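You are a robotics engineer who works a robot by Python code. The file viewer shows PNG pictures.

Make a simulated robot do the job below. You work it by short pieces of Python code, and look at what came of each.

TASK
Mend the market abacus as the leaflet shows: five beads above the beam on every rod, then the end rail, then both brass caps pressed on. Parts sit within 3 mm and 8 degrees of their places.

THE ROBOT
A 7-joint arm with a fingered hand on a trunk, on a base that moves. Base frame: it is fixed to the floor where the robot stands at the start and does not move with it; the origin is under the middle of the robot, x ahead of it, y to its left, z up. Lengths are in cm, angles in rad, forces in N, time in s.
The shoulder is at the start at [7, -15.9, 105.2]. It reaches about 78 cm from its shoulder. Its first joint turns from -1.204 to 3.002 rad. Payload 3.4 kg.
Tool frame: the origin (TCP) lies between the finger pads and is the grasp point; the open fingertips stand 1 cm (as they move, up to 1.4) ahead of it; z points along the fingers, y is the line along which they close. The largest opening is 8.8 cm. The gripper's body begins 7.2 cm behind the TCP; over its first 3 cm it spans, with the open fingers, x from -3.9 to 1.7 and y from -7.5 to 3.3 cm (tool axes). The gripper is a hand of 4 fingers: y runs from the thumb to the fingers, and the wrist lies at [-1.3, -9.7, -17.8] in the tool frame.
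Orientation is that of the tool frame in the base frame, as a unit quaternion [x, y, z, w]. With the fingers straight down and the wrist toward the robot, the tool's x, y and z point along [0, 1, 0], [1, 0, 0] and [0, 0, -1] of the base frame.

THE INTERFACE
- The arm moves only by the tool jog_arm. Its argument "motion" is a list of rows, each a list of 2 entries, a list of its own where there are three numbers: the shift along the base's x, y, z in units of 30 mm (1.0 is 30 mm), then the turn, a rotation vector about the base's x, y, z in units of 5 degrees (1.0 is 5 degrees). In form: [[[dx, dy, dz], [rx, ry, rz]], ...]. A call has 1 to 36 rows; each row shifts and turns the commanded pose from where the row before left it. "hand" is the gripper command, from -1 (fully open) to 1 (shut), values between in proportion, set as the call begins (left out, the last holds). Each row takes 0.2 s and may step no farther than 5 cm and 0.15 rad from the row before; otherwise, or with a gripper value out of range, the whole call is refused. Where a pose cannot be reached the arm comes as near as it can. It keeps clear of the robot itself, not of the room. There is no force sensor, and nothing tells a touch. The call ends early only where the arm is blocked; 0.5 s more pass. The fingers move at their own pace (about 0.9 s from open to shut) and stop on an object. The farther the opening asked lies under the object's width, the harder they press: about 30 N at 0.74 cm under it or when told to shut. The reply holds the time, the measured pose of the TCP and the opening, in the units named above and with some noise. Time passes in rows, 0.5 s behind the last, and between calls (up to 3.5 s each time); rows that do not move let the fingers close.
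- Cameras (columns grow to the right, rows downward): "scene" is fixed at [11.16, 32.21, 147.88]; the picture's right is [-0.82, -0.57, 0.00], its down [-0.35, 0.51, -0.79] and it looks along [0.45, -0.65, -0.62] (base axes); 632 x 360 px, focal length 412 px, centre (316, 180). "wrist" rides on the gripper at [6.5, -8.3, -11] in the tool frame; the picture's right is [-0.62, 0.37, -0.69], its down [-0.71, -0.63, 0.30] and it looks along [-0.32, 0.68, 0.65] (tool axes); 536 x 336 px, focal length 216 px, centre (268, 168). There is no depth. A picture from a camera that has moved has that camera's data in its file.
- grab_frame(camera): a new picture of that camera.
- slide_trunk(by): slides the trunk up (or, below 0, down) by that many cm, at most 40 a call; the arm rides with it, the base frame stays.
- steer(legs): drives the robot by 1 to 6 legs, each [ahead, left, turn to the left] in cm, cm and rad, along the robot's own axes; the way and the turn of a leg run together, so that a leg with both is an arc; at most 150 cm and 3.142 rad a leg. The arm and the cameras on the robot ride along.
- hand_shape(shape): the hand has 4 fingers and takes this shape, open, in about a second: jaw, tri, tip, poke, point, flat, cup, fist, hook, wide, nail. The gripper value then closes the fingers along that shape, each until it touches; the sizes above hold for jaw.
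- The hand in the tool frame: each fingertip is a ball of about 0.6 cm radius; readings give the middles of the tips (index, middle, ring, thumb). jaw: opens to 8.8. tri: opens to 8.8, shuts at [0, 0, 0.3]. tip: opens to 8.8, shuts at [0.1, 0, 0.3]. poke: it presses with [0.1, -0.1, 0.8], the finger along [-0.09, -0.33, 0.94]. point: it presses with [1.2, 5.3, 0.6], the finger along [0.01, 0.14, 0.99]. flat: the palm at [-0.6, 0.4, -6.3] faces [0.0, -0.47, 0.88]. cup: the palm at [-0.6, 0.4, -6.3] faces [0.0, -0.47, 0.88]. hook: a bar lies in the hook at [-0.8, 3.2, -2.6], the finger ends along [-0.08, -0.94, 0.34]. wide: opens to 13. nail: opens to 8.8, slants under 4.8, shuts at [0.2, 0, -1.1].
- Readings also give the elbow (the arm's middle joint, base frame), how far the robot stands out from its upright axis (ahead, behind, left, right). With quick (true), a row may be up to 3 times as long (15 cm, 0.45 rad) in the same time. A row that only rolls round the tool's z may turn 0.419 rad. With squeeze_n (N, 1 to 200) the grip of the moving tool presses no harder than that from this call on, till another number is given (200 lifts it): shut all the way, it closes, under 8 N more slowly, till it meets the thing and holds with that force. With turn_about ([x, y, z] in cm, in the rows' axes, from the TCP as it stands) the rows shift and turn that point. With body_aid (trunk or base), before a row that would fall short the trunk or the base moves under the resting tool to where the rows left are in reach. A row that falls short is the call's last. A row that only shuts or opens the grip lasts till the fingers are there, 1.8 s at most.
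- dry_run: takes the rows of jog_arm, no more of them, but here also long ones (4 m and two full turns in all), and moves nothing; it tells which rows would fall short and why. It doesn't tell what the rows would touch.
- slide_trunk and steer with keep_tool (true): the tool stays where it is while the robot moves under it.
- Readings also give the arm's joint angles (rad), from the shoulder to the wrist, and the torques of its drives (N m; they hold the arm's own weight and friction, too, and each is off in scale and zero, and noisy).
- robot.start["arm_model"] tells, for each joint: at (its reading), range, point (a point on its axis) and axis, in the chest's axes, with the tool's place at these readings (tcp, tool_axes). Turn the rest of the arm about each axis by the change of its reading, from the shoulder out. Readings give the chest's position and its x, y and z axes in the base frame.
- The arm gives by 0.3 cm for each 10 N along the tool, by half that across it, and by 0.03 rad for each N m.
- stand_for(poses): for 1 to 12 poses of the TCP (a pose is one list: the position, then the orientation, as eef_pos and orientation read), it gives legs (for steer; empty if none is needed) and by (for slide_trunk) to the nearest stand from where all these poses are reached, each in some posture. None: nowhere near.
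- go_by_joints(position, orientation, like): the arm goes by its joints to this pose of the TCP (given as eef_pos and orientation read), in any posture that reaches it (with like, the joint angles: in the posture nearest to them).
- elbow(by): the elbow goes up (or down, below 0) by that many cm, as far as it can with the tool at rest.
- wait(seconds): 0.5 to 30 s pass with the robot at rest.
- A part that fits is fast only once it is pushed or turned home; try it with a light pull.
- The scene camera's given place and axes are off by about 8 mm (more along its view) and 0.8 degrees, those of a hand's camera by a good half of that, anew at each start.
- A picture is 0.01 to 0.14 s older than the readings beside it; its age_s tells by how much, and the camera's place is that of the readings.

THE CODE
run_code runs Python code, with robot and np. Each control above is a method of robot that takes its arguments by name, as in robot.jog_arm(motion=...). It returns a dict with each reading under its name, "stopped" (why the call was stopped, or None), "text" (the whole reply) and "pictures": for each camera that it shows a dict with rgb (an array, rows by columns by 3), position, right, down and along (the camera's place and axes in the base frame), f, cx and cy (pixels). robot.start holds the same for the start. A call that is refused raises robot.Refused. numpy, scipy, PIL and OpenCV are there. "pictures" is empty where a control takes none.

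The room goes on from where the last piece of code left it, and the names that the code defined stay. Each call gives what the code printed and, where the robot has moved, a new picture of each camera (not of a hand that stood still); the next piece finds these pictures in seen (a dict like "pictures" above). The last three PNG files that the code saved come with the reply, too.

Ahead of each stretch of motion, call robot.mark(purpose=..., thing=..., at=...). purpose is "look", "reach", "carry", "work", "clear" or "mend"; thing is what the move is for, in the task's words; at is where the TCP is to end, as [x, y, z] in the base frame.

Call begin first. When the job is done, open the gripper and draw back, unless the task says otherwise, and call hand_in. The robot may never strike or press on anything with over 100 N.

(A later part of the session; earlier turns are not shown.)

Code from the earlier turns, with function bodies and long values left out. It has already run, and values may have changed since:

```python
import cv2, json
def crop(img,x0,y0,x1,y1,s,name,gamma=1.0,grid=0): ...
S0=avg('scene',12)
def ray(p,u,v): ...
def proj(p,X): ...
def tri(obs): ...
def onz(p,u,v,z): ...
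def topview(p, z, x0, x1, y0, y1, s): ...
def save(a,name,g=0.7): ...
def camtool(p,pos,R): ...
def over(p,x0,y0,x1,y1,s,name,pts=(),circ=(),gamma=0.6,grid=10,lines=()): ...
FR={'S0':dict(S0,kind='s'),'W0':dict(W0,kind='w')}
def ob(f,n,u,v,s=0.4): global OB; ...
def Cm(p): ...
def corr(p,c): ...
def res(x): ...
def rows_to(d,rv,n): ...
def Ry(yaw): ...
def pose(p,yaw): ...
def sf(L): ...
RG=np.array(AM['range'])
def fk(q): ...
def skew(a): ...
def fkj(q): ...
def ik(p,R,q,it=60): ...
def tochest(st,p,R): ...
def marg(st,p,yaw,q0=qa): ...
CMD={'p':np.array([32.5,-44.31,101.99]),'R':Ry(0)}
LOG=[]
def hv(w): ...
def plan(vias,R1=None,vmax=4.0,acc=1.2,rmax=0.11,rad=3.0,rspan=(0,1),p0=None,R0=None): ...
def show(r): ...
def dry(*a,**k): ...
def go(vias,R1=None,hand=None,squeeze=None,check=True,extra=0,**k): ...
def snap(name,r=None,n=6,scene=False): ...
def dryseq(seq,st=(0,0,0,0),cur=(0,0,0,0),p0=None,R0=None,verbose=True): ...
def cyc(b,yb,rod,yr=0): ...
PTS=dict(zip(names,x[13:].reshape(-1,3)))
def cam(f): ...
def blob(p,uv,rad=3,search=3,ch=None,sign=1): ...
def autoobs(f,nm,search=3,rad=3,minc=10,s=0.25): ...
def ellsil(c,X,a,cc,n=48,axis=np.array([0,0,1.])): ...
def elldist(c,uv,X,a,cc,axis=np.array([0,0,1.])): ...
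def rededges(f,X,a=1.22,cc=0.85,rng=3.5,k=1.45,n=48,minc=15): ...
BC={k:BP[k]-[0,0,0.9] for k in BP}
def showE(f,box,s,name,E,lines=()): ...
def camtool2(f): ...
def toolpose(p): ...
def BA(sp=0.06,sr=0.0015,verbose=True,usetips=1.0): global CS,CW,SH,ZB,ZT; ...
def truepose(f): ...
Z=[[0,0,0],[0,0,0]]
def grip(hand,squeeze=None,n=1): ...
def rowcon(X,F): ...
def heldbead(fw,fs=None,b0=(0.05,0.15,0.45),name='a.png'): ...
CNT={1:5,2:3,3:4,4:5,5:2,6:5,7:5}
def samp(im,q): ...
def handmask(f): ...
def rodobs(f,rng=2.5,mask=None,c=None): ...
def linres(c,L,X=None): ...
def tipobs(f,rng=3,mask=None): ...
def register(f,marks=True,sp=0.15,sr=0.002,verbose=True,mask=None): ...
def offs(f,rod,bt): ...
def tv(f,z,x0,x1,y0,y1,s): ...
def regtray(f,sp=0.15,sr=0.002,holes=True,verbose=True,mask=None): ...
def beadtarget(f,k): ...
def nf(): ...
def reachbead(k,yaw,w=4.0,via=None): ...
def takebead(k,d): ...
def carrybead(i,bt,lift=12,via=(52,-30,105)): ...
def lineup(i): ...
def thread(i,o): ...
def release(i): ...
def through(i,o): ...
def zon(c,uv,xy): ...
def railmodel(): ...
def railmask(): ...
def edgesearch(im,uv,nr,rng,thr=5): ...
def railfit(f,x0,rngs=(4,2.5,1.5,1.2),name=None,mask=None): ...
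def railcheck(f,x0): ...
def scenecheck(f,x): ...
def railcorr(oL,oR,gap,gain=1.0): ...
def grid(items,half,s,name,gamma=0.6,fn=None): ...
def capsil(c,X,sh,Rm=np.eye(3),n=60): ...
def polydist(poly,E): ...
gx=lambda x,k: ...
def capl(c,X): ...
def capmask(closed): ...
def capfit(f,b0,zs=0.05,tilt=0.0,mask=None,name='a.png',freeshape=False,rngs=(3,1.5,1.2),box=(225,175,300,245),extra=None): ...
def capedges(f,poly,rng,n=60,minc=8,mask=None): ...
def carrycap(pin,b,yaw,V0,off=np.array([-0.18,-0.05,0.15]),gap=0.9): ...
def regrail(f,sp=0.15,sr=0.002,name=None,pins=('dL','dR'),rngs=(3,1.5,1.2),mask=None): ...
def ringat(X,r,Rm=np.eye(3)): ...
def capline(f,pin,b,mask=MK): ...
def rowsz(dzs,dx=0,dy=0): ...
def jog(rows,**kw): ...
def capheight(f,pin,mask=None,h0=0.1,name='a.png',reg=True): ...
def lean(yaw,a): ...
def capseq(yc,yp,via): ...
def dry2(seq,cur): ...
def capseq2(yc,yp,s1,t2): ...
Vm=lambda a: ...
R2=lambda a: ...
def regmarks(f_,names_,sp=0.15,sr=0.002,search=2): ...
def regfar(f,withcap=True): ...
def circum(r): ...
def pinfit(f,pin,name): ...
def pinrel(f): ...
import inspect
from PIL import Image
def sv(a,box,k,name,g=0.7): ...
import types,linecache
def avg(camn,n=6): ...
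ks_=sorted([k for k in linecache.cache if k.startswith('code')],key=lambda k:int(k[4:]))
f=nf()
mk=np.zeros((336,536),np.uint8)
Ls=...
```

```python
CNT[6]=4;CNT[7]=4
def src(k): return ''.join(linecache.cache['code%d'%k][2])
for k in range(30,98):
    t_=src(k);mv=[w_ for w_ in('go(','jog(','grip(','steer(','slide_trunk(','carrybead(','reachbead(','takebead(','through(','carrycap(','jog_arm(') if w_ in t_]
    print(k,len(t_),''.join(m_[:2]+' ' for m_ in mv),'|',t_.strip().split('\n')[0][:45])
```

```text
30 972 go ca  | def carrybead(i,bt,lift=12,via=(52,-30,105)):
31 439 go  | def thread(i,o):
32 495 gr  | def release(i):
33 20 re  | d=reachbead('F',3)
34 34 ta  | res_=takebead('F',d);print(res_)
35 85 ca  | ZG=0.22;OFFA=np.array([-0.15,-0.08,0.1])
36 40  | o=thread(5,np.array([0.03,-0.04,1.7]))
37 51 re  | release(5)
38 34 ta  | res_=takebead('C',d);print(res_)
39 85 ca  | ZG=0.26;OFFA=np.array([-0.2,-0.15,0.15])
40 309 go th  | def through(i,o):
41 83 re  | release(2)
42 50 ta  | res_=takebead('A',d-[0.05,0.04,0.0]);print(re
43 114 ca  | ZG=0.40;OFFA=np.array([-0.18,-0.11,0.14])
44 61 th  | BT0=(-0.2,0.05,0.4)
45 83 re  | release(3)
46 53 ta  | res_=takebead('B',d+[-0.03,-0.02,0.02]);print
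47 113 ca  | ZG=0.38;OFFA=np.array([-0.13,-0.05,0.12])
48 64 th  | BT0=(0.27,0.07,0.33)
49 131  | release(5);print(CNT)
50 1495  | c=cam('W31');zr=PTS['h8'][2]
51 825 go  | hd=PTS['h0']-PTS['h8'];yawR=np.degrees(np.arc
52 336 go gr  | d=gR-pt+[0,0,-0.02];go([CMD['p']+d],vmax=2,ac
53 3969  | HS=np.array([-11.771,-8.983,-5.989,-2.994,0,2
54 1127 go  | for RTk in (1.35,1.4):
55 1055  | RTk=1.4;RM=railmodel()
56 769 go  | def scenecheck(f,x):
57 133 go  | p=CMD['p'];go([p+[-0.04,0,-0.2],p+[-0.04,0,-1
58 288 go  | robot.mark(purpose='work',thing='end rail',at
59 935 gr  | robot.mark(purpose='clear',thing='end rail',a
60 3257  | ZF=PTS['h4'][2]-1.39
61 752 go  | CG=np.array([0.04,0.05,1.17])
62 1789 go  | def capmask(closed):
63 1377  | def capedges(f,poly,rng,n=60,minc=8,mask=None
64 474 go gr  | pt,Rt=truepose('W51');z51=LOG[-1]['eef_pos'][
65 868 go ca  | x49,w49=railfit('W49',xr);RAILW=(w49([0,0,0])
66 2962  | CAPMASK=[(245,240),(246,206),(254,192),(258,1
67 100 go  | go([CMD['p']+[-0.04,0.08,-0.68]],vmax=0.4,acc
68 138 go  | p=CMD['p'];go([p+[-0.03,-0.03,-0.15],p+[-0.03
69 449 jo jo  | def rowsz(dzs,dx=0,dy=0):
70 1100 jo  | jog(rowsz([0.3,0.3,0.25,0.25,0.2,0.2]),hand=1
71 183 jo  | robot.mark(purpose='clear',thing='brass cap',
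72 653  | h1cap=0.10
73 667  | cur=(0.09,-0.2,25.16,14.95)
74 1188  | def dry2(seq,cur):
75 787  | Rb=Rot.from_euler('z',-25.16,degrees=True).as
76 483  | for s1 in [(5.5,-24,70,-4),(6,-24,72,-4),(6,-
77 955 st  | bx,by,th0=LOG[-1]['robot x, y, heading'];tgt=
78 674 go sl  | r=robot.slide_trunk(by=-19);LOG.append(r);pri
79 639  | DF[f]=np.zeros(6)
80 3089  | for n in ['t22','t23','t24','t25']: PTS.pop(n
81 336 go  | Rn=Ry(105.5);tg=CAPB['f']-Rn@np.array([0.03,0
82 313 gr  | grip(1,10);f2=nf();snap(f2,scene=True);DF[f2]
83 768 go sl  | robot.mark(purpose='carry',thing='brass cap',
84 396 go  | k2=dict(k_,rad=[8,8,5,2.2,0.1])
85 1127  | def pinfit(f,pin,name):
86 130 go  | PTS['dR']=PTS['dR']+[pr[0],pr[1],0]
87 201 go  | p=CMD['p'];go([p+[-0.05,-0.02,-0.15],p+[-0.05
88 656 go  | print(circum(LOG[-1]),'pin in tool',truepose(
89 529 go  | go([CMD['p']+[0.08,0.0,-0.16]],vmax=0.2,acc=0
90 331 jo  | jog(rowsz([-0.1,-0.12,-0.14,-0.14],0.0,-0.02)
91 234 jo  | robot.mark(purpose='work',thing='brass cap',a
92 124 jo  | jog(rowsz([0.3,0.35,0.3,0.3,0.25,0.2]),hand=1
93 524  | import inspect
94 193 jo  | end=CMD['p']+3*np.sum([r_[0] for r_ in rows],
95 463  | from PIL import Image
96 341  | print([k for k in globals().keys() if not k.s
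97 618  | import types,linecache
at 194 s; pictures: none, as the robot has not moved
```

```python
print(RG)
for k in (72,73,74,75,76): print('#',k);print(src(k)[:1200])
c=cam('S73')
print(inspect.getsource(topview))
a=topview(c,78.05,25,95,-85,15,9)
save(a,'a.png')
```

```text
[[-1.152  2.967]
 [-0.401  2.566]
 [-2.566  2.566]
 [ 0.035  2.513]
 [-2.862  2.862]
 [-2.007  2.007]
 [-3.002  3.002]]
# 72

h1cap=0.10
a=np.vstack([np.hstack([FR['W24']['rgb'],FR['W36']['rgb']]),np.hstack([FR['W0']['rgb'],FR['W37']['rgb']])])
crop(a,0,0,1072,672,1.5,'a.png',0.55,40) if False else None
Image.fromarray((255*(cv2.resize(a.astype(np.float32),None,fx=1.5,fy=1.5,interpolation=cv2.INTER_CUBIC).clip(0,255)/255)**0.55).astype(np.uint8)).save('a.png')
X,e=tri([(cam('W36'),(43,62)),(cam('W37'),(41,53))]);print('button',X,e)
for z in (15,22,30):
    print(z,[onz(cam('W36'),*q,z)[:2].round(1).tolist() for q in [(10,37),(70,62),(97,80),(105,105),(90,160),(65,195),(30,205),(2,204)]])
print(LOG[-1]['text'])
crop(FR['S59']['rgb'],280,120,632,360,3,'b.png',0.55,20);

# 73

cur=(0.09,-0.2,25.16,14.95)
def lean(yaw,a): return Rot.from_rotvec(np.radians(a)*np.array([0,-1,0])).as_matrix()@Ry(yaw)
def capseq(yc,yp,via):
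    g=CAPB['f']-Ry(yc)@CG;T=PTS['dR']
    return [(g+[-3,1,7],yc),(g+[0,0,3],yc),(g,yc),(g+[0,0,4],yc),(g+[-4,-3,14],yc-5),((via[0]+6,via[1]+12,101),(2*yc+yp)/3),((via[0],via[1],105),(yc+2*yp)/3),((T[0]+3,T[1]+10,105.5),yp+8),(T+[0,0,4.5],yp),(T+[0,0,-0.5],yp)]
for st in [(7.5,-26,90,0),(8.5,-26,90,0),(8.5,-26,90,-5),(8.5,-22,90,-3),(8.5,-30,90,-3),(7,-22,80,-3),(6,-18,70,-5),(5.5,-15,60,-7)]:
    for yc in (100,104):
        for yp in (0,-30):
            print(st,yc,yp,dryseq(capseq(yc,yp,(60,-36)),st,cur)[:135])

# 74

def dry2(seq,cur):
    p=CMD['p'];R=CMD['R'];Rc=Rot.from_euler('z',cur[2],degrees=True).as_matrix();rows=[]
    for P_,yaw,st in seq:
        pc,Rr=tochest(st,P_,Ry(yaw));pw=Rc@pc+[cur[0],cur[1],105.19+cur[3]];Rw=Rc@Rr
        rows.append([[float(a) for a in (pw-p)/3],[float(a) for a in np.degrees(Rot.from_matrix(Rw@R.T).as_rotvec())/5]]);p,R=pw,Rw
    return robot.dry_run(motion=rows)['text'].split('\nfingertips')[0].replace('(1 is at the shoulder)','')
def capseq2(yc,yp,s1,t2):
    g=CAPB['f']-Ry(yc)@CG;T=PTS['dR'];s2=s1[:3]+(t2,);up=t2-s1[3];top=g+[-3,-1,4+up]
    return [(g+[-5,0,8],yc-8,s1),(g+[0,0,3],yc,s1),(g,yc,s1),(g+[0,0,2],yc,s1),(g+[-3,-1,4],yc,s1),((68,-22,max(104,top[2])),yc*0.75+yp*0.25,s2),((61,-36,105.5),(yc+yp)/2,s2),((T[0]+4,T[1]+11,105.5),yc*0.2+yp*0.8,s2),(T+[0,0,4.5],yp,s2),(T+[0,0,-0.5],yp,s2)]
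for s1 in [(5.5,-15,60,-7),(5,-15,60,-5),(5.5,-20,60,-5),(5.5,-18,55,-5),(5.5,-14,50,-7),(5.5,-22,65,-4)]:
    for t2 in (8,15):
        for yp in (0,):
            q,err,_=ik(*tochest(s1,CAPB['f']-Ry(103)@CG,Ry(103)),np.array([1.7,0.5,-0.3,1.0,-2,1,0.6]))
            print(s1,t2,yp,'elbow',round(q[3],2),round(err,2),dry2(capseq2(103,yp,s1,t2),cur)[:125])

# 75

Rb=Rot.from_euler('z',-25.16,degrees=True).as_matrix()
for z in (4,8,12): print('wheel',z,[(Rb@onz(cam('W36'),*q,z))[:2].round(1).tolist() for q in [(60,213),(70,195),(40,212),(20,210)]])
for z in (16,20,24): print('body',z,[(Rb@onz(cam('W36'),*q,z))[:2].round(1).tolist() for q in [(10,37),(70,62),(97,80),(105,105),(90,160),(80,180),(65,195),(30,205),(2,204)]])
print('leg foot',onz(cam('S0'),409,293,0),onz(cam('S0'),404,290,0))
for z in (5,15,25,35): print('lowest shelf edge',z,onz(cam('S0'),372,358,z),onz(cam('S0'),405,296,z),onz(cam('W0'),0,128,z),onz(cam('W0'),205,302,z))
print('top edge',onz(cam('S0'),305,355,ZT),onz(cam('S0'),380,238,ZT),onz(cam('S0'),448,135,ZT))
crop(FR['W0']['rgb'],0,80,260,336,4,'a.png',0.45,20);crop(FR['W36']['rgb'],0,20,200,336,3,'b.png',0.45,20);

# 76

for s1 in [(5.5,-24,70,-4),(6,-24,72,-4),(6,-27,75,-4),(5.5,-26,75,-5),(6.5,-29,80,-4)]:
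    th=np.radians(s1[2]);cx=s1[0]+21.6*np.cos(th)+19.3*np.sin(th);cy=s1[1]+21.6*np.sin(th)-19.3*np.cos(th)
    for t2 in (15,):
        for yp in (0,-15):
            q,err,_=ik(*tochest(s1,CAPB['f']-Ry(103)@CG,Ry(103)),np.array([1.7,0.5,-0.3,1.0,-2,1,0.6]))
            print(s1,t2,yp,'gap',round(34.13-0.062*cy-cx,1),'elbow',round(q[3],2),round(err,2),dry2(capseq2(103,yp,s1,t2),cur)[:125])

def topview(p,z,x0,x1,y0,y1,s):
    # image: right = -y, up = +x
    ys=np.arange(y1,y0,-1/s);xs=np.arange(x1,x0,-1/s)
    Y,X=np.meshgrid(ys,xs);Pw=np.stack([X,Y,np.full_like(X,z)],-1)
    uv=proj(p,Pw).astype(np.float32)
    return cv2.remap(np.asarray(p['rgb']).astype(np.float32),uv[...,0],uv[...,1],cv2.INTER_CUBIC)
at 194 s; pictures: a.png
```

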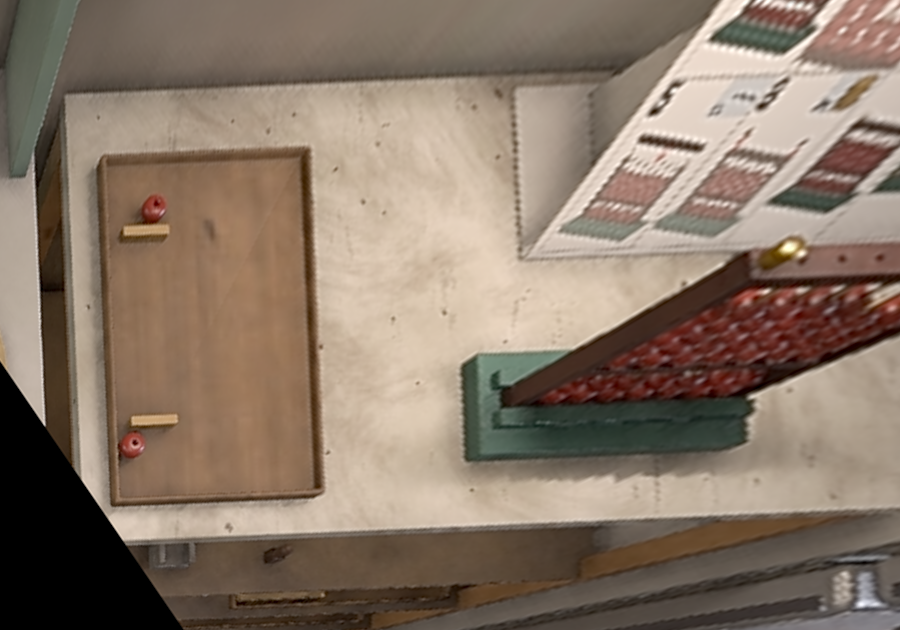

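```python
L_=LOG[-1];cur=(L_['chest position'][0],L_['chest position'][1],np.degrees(L_['robot x, y, heading'][2]),L_['chest position'][2]-105.19)
CMD['p']=np.array(L_['eef_pos']);CMD['R']=Ry(0)
print(cur)
qn=np.array(L_['joint angles'])
def tpos(n,z): return np.r_[PTS[n][:2],z]
for nm_,P1,yaws in [('dR',tpos('dR',100.4),(-30,-15,0,15,30,60)),('r7',tpos('r7',98),(0,20)),('r6',tpos('r6',98),(0,20)),('rail',tpos('r4',99.1),(2.7,)),('dL',tpos('dL',100.4),(0,30,60,90,120))]:
    for y_ in yaws:
        print(nm_,y_,dryseq([(P1+[0,0,6],y_),(P1,y_)],cur,cur)[:150])
```

```text
(6.22, -27.67, np.float64(74.36992180798086), 16.310000000000002)
dR -30 every row is in reach
dR -15 every row is in reach
dR 0 every row is in reach
dR 15 would fall short: row 1 (row 1: joint 3, 6 at its end ; short by 7.8 cm and 0.175 rad; another posture of the arm reaches the last pose; )
dR 30 would fall short: row 1, 2 (row 1: joint 3, 6 at its end ; short by 11.7 cm and 0.524 rad; another posture of the arm reaches the last pose; )
dR 60 would fall short: row 1, 2 (row 1: joint 3, 6 at its end ; short by 11.7 cm and 1.047 rad; another posture of the arm reaches the last pose; )
r7 0 every row is in reach
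r7 20 every row is in reach
r6 0 every row is in reach
r6 20 every row is in reach
rail 2.7 every row is in reach
dL 0 would fall short: row 1, 2 (row 1: joint 4 at its end ; short by 3.4 cm and 0.0 rad; the last pose is in reach with the trunk moved by -15.0 cm; )
dL 30 every row is in reach
dL 60 every row is in reach
dL 90 every row is in reach
dL 120 would fall short: row 1 (row 1: joint 3, 6 at its end ; short by 17.1 cm and 2.094 rad; another posture of the arm reaches the last pose; )
at 202 s; pictures: scene, wrist
```

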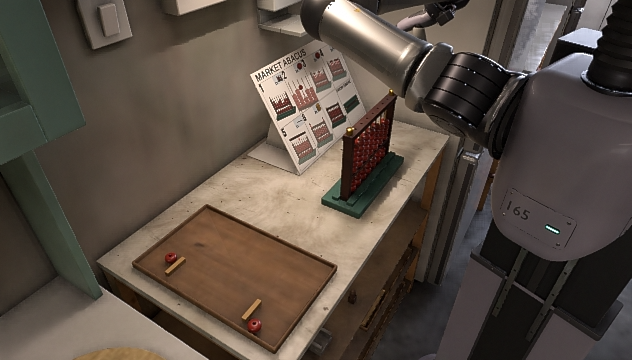

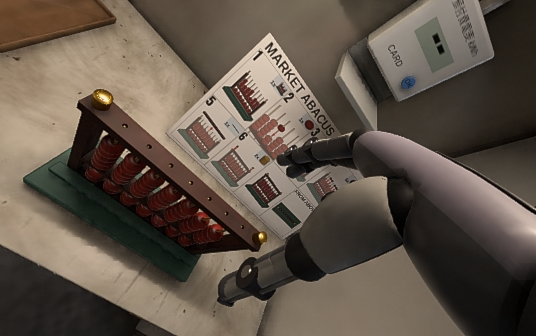

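```python
def bestframes(X,n=4):
    out=[]
    for k,p in FR.items():
        if k[0]!='W' or 'kind' not in p: continue
        c=cam(k);d=X-c['position'];z=d@c['along']
        if z<3: continue
        uv=proj(c,X)
        if not(15<uv[0]<520 and 15<uv[1]<320): continue
        if handmask(k)[int(uv[1]),int(uv[0])]: continue
        out.append((np.linalg.norm(d),k,uv.round(0).tolist(),round(float(np.degrees(np.arcsin(-d[2]/np.linalg.norm(d)))))))
    return sorted(out)[:n]
for k in 'DH': print(k,bestframes(BC[k],10))
def tvs(frames,X,z,h=6,s=30):
    ims=[]
    for k in frames:
        a=topview(cam(k),z,X[0]-h,X[0]+h,X[1]-h,X[1]+h,s);a=(255*(np.clip(a,0,255)/255)**0.6).astype(np.uint8).copy()
        for g in range(-h,h+1):
            cv2.line(a,(int((h+g)*s),0),(int((h+g)*s),6),(0,255,255),1);cv2.line(a,(0,int((h+g)*s)),(6,int((h+g)*s)),(0,255,255),1)
        cv2.circle(a,(h*s,h*s),int(1.27*s),(0,255,0),1);cv2.putText(a,k,(10,25),0,0.6,(0,255,255),1);ims.append(a)
    return np.hstack(ims)
A_=tvs([b_[1] for b_ in bestframes(BC['D'],10)][::3][:3]+['S73'],BC['D'],79.5)
B_=tvs([b_[1] for b_ in bestframes(BC['H'],10)][::3][:3]+['S73'],BC['H'],79.5)
Image.fromarray(np.vstack([A_,B_])).save('a.png')
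```

```text
D [(np.float64(11.607209791461175), 'W12', [142.0, 159.0], 64), (np.float64(11.621141220526702), 'W13', [143.0, 159.0], 64), (np.float64(14.651560377134299), 'W11', [121.0, 181.0], 70), (np.float64(20.545775949407112), 'W24', [262.0, 171.0], 42), (np.float64(26.672739651251952), 'W42', [215.0, 35.0], 31), (np.float64(26.971171812439657), 'W37', [321.0, 121.0], 23), (np.float64(26.976496587527972), 'W38', [321.0, 121.0], 23), (np.float64(28.487310113915335), 'W36', [300.0, 132.0], 29), (np.float64(54.05091709120735), 'W1', [33.0, 111.0], 62)]
H [(np.float64(20.723120042962066), 'W63', [284.0, 117.0], 30), (np.float64(20.72446556110713), 'W50', [146.0, 38.0], 41), (np.float64(20.74775802268082), 'W62', [283.0, 117.0], 31), (np.float64(21.92688690124036), 'W61', [261.0, 125.0], 37), (np.float64(22.492802404672474), 'W3', [294.0, 113.0], 28), (np.float64(22.503756965223367), 'W4', [294.0, 112.0], 28), (np.float64(25.220047212164605), 'W2', [259.0, 138.0], 39), (np.float64(34.25523994446773), 'W30', [252.0, 20.0], 24), (np.float64(34.283819547615586), 'W64', [189.0, 175.0], 59), (np.float64(40.540081754986836), 'W60', [169.0, 154.0], 59)]
at 202 s; pictures: a.png
```

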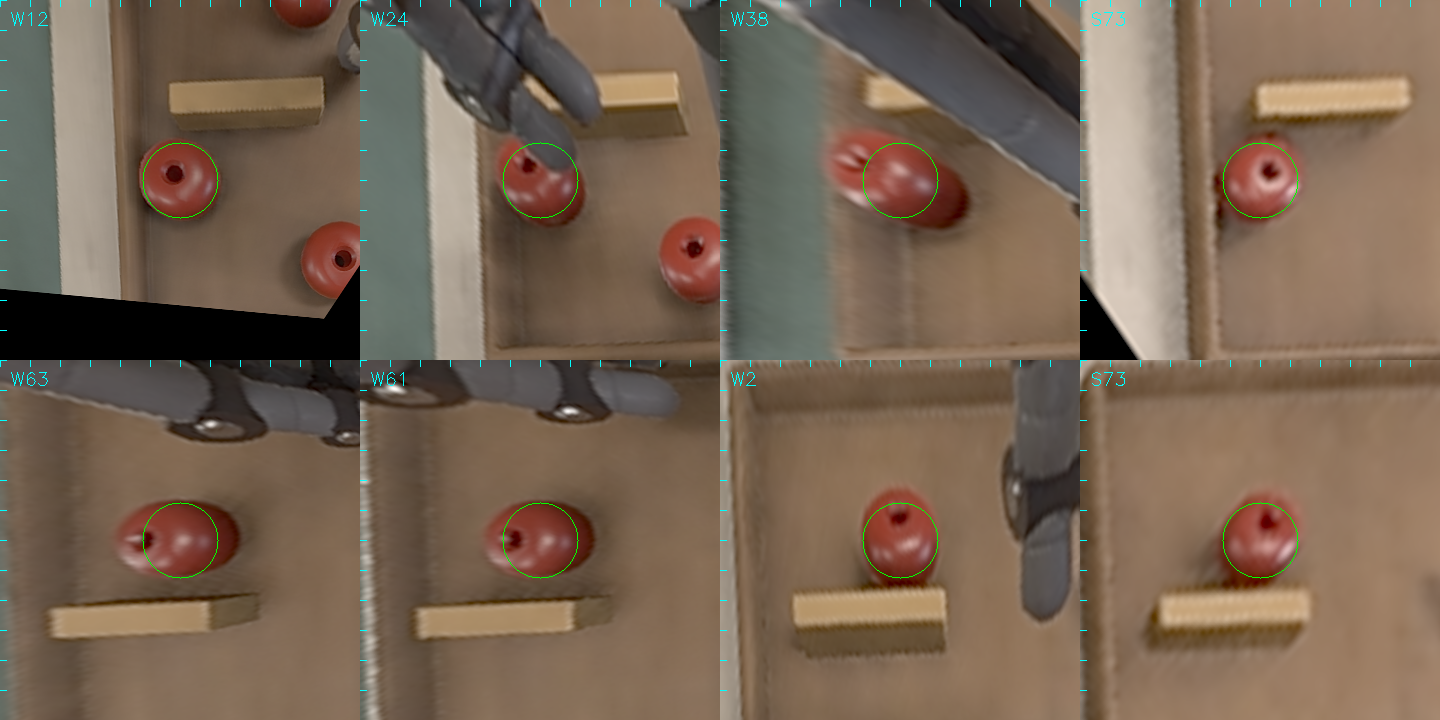

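```python
over(cam('W12'),95,85,225,205,9,'a.png',gamma=0.6,grid=5)
over(cam('W37'),290,85,375,145,13,'b.png',gamma=0.6,grid=5)
over(cam('S73'),232,292,272,340,20,'c.png',gamma=0.7,grid=5);
```

```text
at 202 s; pictures: a.png, b.png, c.png
```

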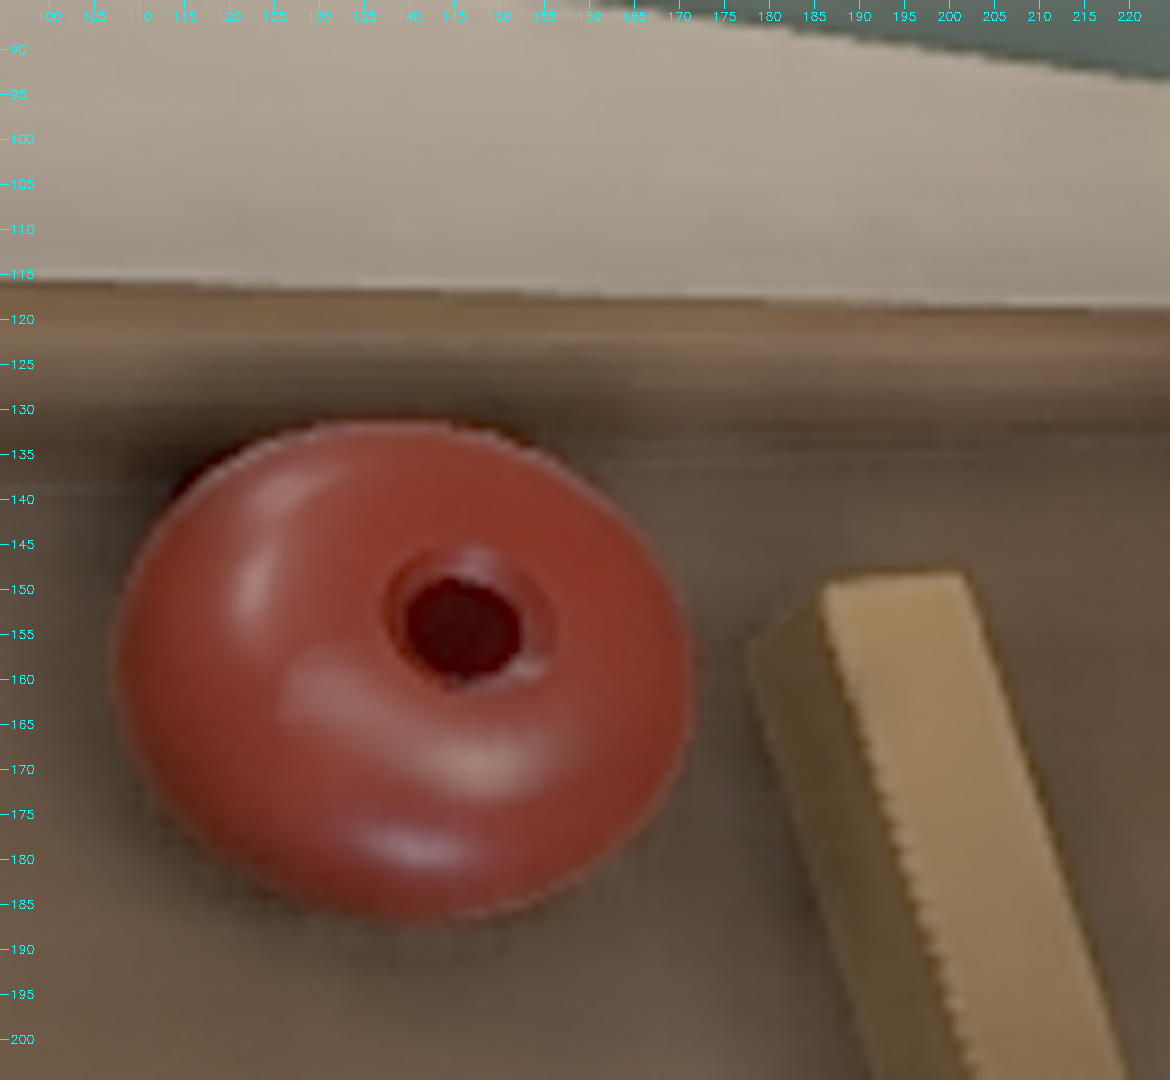

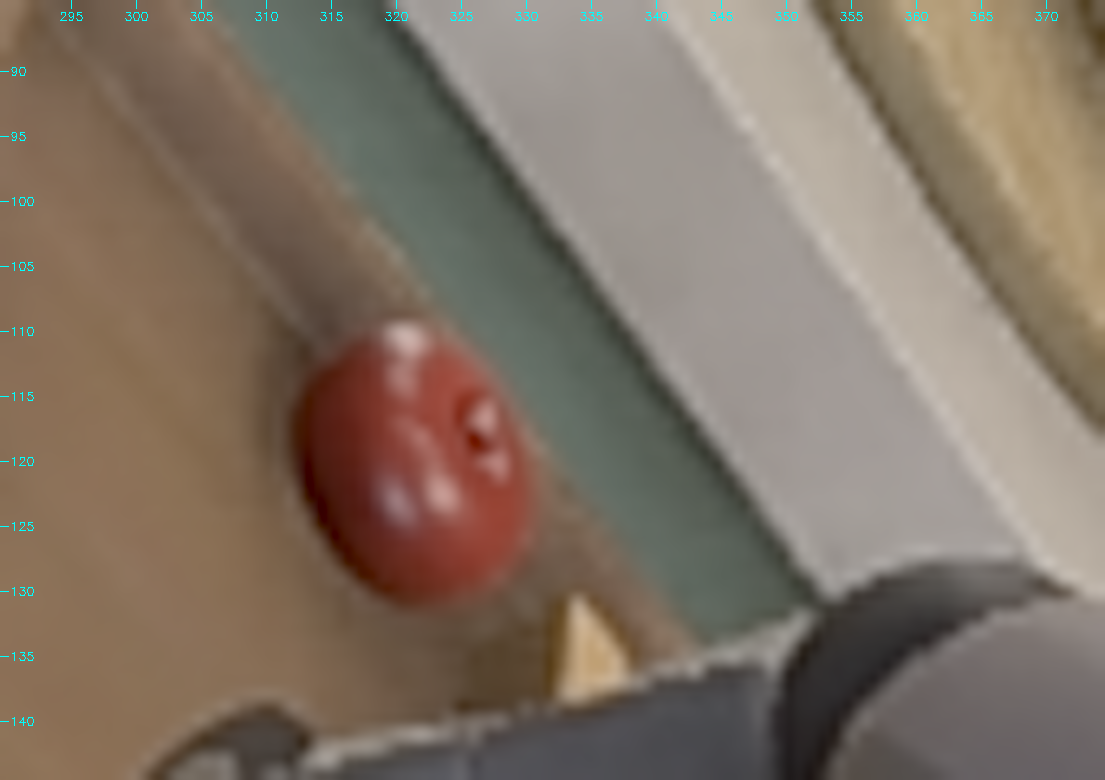

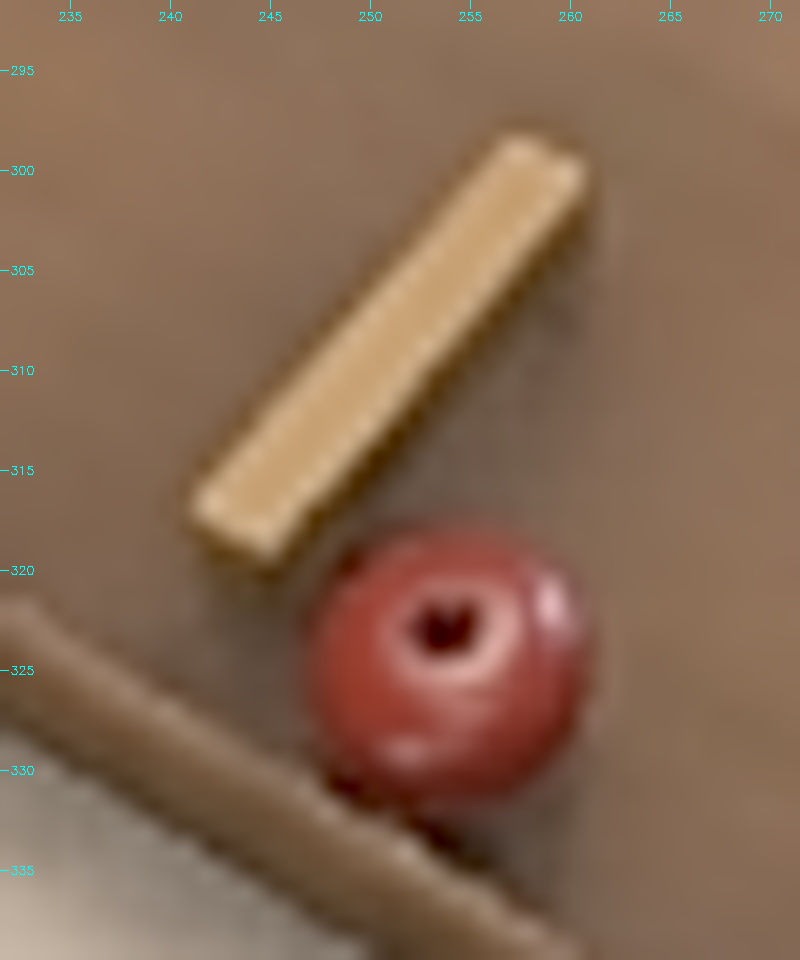

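```python
c12,c37,cS=cam('W12'),cam('W37'),cam('S73')
print('block near-left top corner',tri([(c12,(185.7,149.3)),(c37,(333.6,130.0)),(cS,(244.9,319.4))]),tri([(c12,(185.7,149.3)),(c37,(333.6,130.0))]))
print('block far-left top corner',tri([(c12,(201.5,148.0)),(cS,(240.8,317.0))]))
for z in (78.5,78.6,78.7): print('block bottom corner',z,onz(c12,177.5,156,z))
for z in (79.4,79.7,80.0,80.3):
    print(z,'corners',onz(c12,185.7,149.3,z).round(2),onz(c12,201.5,148,z).round(2),onz(cS,244.9,319.4,z).round(2),onz(cS,260.9,300,z).round(2),onz(c12,202,203,z).round(2))
for z in (79.0,79.3,79.6,79.9,80.2):
    print(z,'rim outer W12',onz(c12,140,116.7,z).round(2),onz(c12,220,118.8,z).round(2),'W37',onz(c37,309,88,z).round(2),onz(c37,341,133,z).round(2),'inner W12',onz(c12,140,122.8,z).round(2),'S inner',onz(cS,250,330.6,z).round(2),onz(cS,235,322.8,z).round(2))
for z in (78.55,78.65): print('wall foot',onz(c12,105,139,z),onz(c12,200,135.5,z),onz(c37,313,110,z))
c63,c2=cam('W63'),cam('W2')
over(c63,255,85,320,145,14,'a.png',gamma=0.6,grid=5);over(c2,225,110,295,180,13,'b.png',gamma=0.6,grid=5);over(cS,158,245,192,280,24,'c.png',gamma=0.7,grid=5);
```

```text
block near-left top corner (array([46.844,  1.23 , 79.873]), [array([-0.8,  0. ]), array([0.1, 0.1]), array([-0.1, -0.1])]) (array([46.855,  1.233, 79.875]), [array([-0.6, -0. ]), array([0.2, 0.1])])
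block far-left top corner (array([47.831,  1.268, 79.848]), [array([-0.3,  0. ]), array([-0.1, -0.1])])
block bottom corner 78.5 [47.074  1.351 78.5  ]
block bottom corner 78.6 [47.021  1.318 78.6  ]
block bottom corner 78.7 [46.969  1.285 78.7  ]
79.4 corners [47.16  1.4  79.4 ] [48.15  1.43 79.4 ] [47.07  1.02 79.4 ] [47.4  -4.01 79.4 ] [47.24 -1.68 79.4 ]
79.7 corners [46.99  1.29 79.7 ] [47.95  1.32 79.7 ] [46.91  1.16 79.7 ] [47.24 -3.85 79.7 ] [47.06 -1.7  79.7 ]
80.0 corners [46.81  1.18 80.  ] [47.75  1.21 80.  ] [46.75  1.29 80.  ] [47.08 -3.69 80.  ] [46.89 -1.72 80.  ]
80.3 corners [46.64  1.07 80.3 ] [47.55  1.1  80.3 ] [46.6   1.43 80.3 ] [46.92 -3.54 80.3 ] [46.71 -1.74 80.3 ]
79.0 rim outer W12 [45.41  3.44 79.  ] [50.5   3.65 79.  ] W37 [41.81  4.82 79.  ] [49.53  4.49 79.  ] inner W12 [45.34  3.1  79.  ] S inner [44.93  2.08 79.  ] [48.32  2.44 79.  ]
79.3 rim outer W12 [45.29  3.28 79.3 ] [50.24  3.49 79.3 ] W37 [41.61  4.1  79.3 ] [49.12  3.79 79.3 ] inner W12 [45.22  2.94 79.3 ] S inner [44.78  2.21 79.3 ] [48.16  2.57 79.3 ]
79.6 rim outer W12 [45.17  3.12 79.6 ] [49.98  3.32 79.6 ] W37 [41.41  3.38 79.6 ] [48.71  3.08 79.6 ] inner W12 [45.11  2.79 79.6 ] S inner [44.63  2.34 79.6 ] [48.    2.69 79.6 ]
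79.9 rim outer W12 [45.06  2.95 79.9 ] [49.72  3.15 79.9 ] W37 [41.21  2.67 79.9 ] [48.3   2.37 79.9 ] inner W12 [44.99  2.64 79.9 ] S inner [44.48  2.47 79.9 ] [47.83  2.82 79.9 ]
80.2 rim outer W12 [44.94  2.79 80.2 ] [49.46  2.98 80.2 ] W37 [41.01  1.95 80.2 ] [47.89  1.67 80.2 ] inner W12 [44.87  2.49 80.2 ] S inner [44.34  2.6  80.2 ] [47.67  2.95 80.2 ]
wall foot [43.838  2.419 78.55 ] [48.876  2.603 78.55 ] [43.886  2.897 78.55 ]
wall foot [43.814  2.376 78.65 ] [48.807  2.559 78.65 ] [43.803  2.684 78.65 ]
at 202 s; pictures: a.png, b.png, c.png
```

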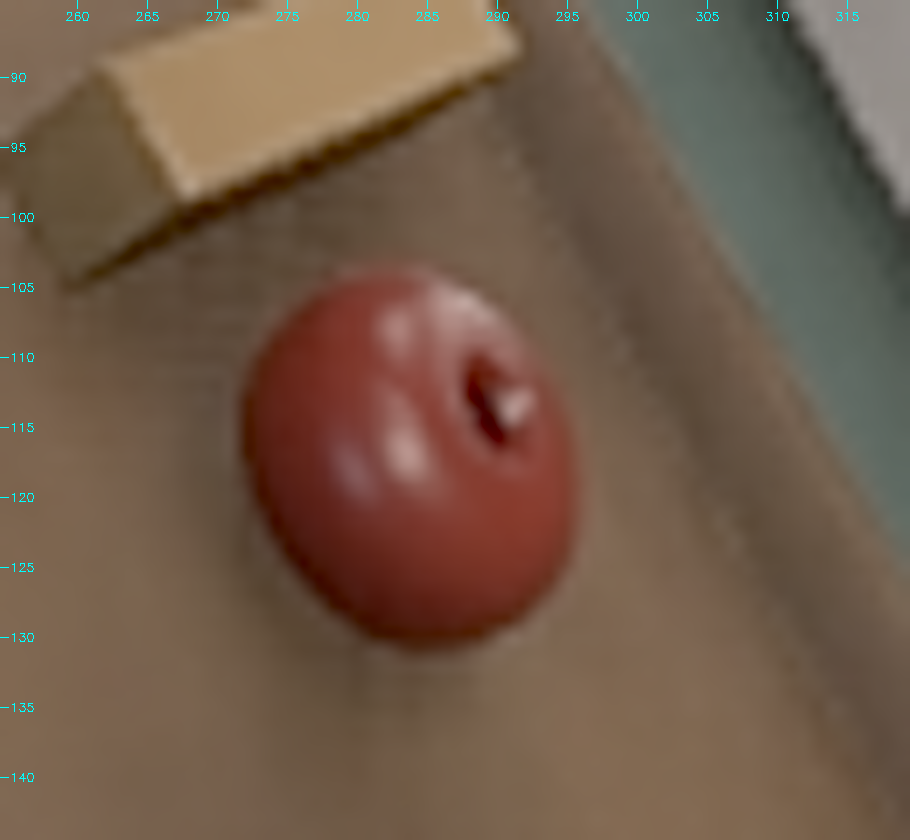

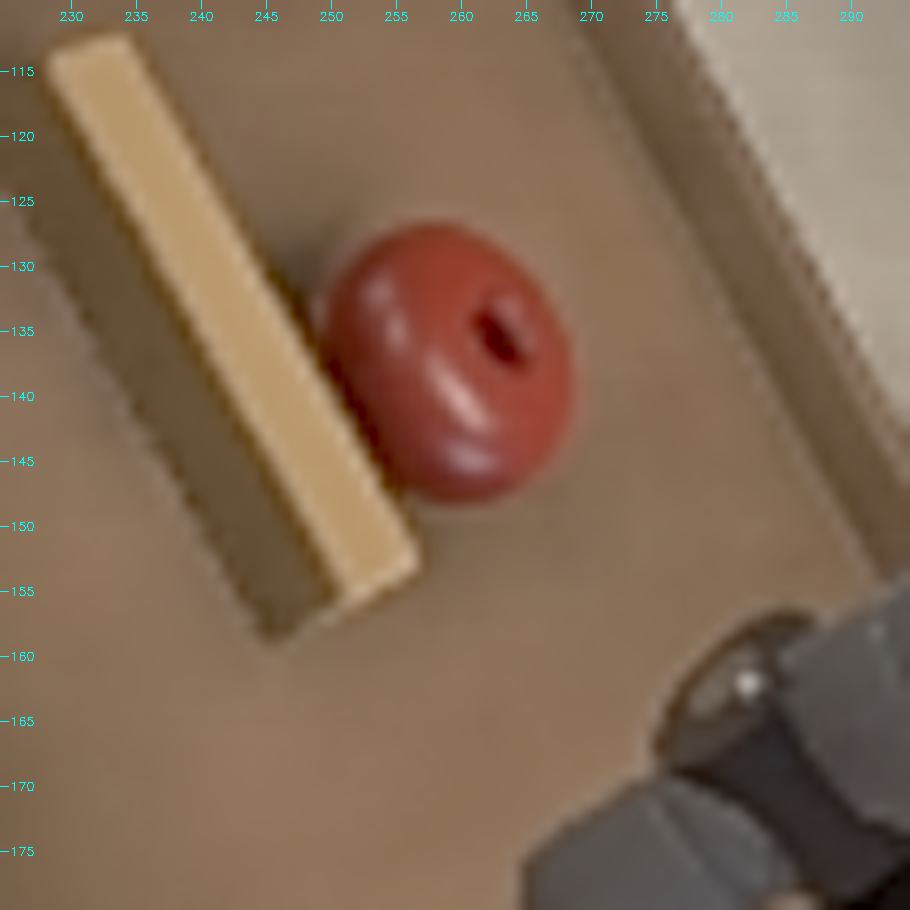

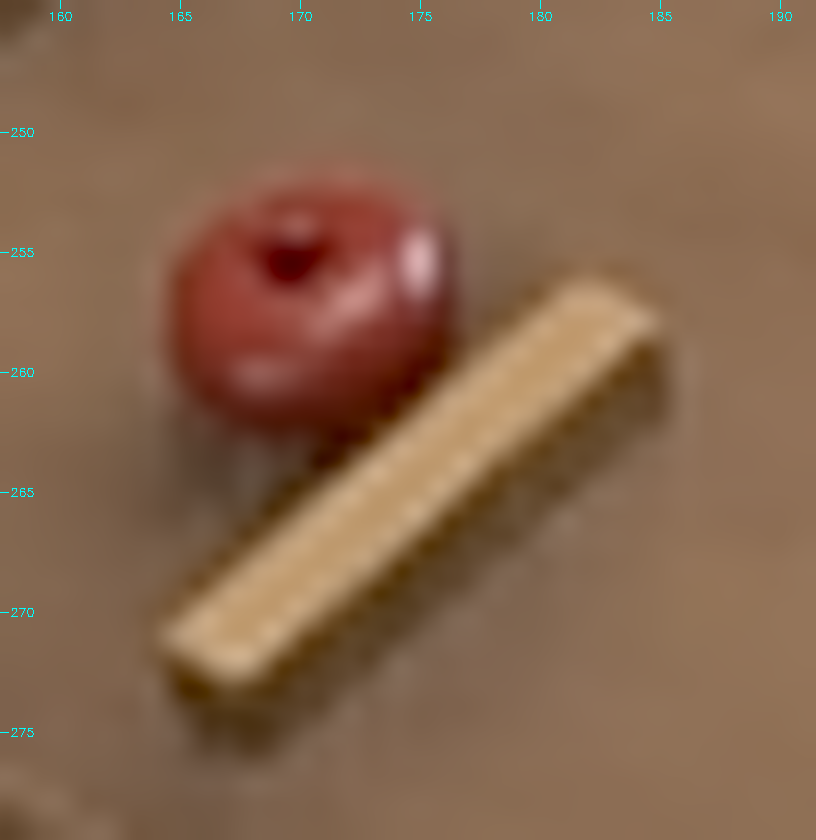

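```python
print('block H',[onz(cS,*q,79.86).round(2).tolist() for q in [(163.8,270.8),(167.2,273.1),(185,257.8),(181.8,255.8)]])
A_=np.array
dRp,dLp,rc=tpos('dR',100.4),tpos('dL',100.4),tpos('r4',99.1)
U=A_([0,0,1.])
def seqs(P1,P2,PR,y1=45,yL=45,yH=75,yD=0):
    s1=[(dRp+5*U,0),(dRp,0),(dRp+5*U,0),((53,-45,106),y1*0.4),((57,-28,103),y1*0.85),(P1+5*U,y1),(P1,y1),(P1+8*U,y1),((54,-28,104),yL),(dLp+5*U,yL),(dLp,yL),(dLp+4*U,yL),((52,-28,103),yL),(P2+5*U,yL),(P2,yL),(P2+8*U,yL),((53,-28,104),yL),((51,-40,106),25),(rc+5*U,2.7),(rc,2.7)]
    s2=[(rc+6*U,2.7),((53,-36,106),35),((56,-22,103),75),(PR+8*U,92),(PR,92),(PR+4*U,92),(BC['H']+4*U,yH),(BC['H']+0.3*U,yH),(BC['H']+8*U,yH),((60,-25,104),yH*0.7),((53,-45,105),yH*0.25),(tpos('r7',104),0),(tpos('r7',98),0)]
    s3=[(tpos('r7',105),0),((53,-40,105),20),((50,-22,100),20),(BC['D']+7*U,yD),(BC['D']+0.3*U,yD),(BC['D']+8*U,yD),((50,-22,102),20),((52,-40,105),20),(tpos('r6',104),0),(tpos('r6',98),0)]
    return s1,s2,s3
s1,s2,s3=seqs(A_([62,-16.5,79.9]),A_([54,-16.5,79.9]),A_([57.9,-9.5,79.8]))
for dz in (0,-1.4,-5,-9):
    st=cur[:3]+(cur[3]+dz,)
    print(dz,'1',dryseq(s1,st,cur)[:170])
    print(dz,'2',dryseq(s1[-2:]+s2,st,cur)[:170])
    print(dz,'3',dryseq(s2[-2:]+s3,st,cur)[:170])
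```

```text
block H [[68.48, 2.1, 79.86], [67.42, 2.11, 79.86], [67.59, -2.84, 79.86], [68.59, -2.84, 79.86]]
0 1 every row is in reach
0 2 every row is in reach
0 3 would fall short: row 5, 6, 7, 8, 9, 10 (row 5: joint 4 at its end ; short by 12.2 cm and 0.0 rad; another posture of the arm reaches the last pose; )
-1.4 1 every row is in reach
-1.4 2 every row is in reach
-1.4 3 would fall short: row 5, 6, 7, 8, 9, 10 (row 5: joint 4 at its end ; short by 12.0 cm and 0.0 rad; another posture of the arm reaches the last pose; )
-5 1 every row is in reach
-5 2 every row is in reach
-5 3 would fall short: row 5, 6, 7, 8, 9, 10 (row 5: joint 4 at its end ; short by 11.6 cm and 0.0 rad; another posture of the arm reaches the last pose; )
-9 1 would fall short: row 1, 3, 5, 6, 7, 8, 9, 10, 13, 14, 15, 16, 17, 18 (row 1: joint 3, 6 at its end ; short by 9.9 cm and 0.0 rad; another posture of the arm reaches the 
-9 2 every row is in reach
-9 3 would fall short: row 3, 5, 6, 7, 8, 9, 10 (row 3: joint 3, 6 at its end ; short by 0.8 cm and 0.0 rad; another posture of the arm reaches the last pose; )
at 209 s; pictures: scene, wrist
```

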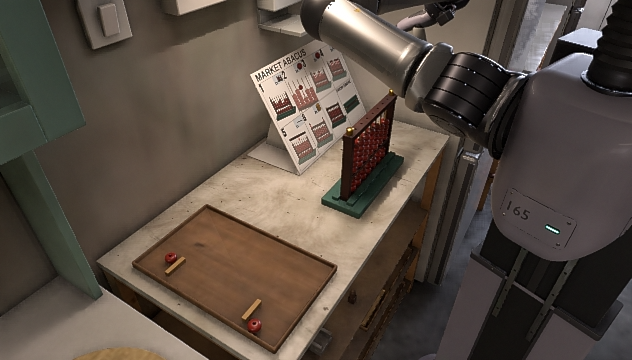

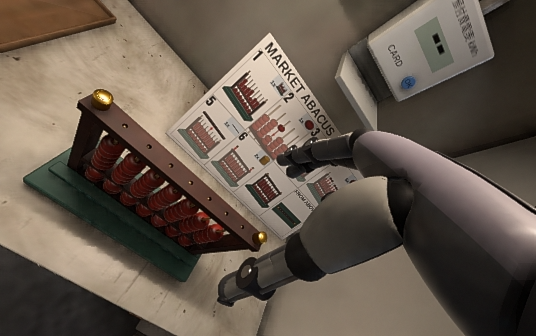

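```python
for yD in (0,15,28):
  for v1,v2,v3 in [(((55,-45,105),20),((58,-25,103),45),((52,-8,95),35)),(((55,-45,105),20),((60,-25,103),45),((52,-5,90),25))]:
    s3=[(tpos('r7',105),0),v1,v2,v3,(BC['D']+7*U,yD),(BC['D']+0.3*U,yD),(BC['D']+8*U,yD),v3,v2,v1,(tpos('r6',104),0),(tpos('r6',98),0)]
    print(yD,v3,dryseq(s2[-2:]+s3,cur,cur)[:190])
```

```text
0 ((52, -8, 95), 35) would fall short: row 7 (row 7: the arm would meet the robot's body; short by 2.3 cm and 0.105 rad; another posture of the arm reaches the last pose; )
0 ((52, -5, 90), 25) would fall short: row 7 (row 7: the arm would meet the robot's body; short by 2.0 cm and 0.087 rad; another posture of the arm reaches the last pose; )
15 ((52, -8, 95), 35) every row is in reach
15 ((52, -5, 90), 25) every row is in reach
28 ((52, -8, 95), 35) every row is in reach
28 ((52, -5, 90), 25) every row is in reach
at 213 s; pictures: scene, wrist
```

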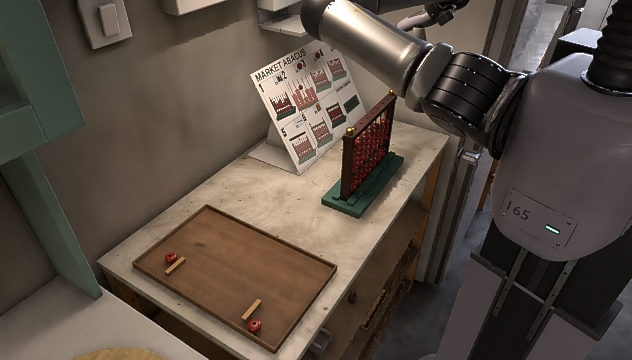

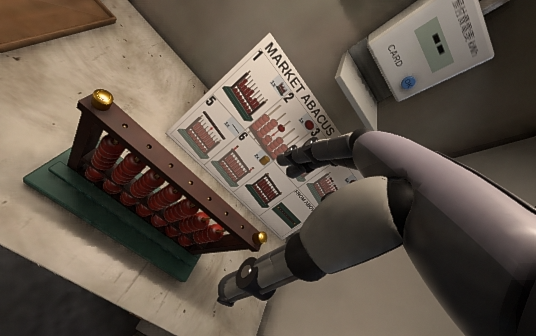

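```python
print(robot.dry_run(motion=[Z])['text'])
gCap=np.array([-0.03,0.08,0.0])   # cap axis in the tool frame
T=PTS['dR'];g=np.r_[T[:2],100.45]-Ry(0)@gCap;h=g+[0.1,0.03,2.4]
V=[np.r_[h[:2],108.5],h];k_=dict(R1=Ry(0),rad=[4],vmax=3.0,acc=1.0)
if dry(V,**k_):
    robot.mark(purpose='mend',thing='brass cap',at=[float(a) for a in g])
    go(V,hand=hv(3.3),**k_);f=nf();snap(f,scene=True)
    E,L=regrail(f,pins=());pt,Rt=truepose(f);print('true',pt,'true-cmd',pt-CMD['p'],'pin in tool',Rt.T@(T-pt))
    capheight(f,'dR',None,reg=False)
```

```text
every row is in reach
fingertips at the last pose, as now bent (base frame): [[49.2, -52.8, 112.8], [49.3, -54.2, 112.7], [43.7, -55.5, 117.7], [39.3, -53.4, 112.9]]
8 rows: every row is in reach
t 218.7 pos [49.72, -61.49, 102.9] err [-0.411  0.724  0.05 ] rot err deg [-0.162  0.    -0.162] w 3.3 stopped None
  tips [[0.67, 2.35, 0.38], [-0.71, 2.18, 0.27], [-2.11, -0.62, -4.56], [0.0, -2.5, 0.14]] q [2.337, 1.548, -2.313, 1.751, -0.984, 1.798, 1.201] tau [-5.82, -8.72, -3.51, -0.22, 0.43, 0.13, -0.01] chest [6.3, -27.7, 121.2]
W74 cam in tool [  6.526  -8.219 -11.049] vs cmd [  7.304  -8.611 -11.08 ]
W74 DF [-0.     0.049  0.05 ] [-0.01  -0.007 -0.022] {'endR': (3, 0.13), 'far': (34, -0.09), 'h1': (4, -0.1), 'h2': (2, -0.16), 'h3': (3, -0.73), 'h4': (2, 0.52), 'near': (35, 0.02)} pin None marks {}
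true [ 49.655 -61.754 102.796] true-cmd [-0.476  0.461 -0.054] pin in tool [-0.505  0.463  2.235]
cap over rail [-0.062 -0.184  0.224] n 80 rms 1.44
at 219 s; pictures: scene, wrist, a.png, b.png
```

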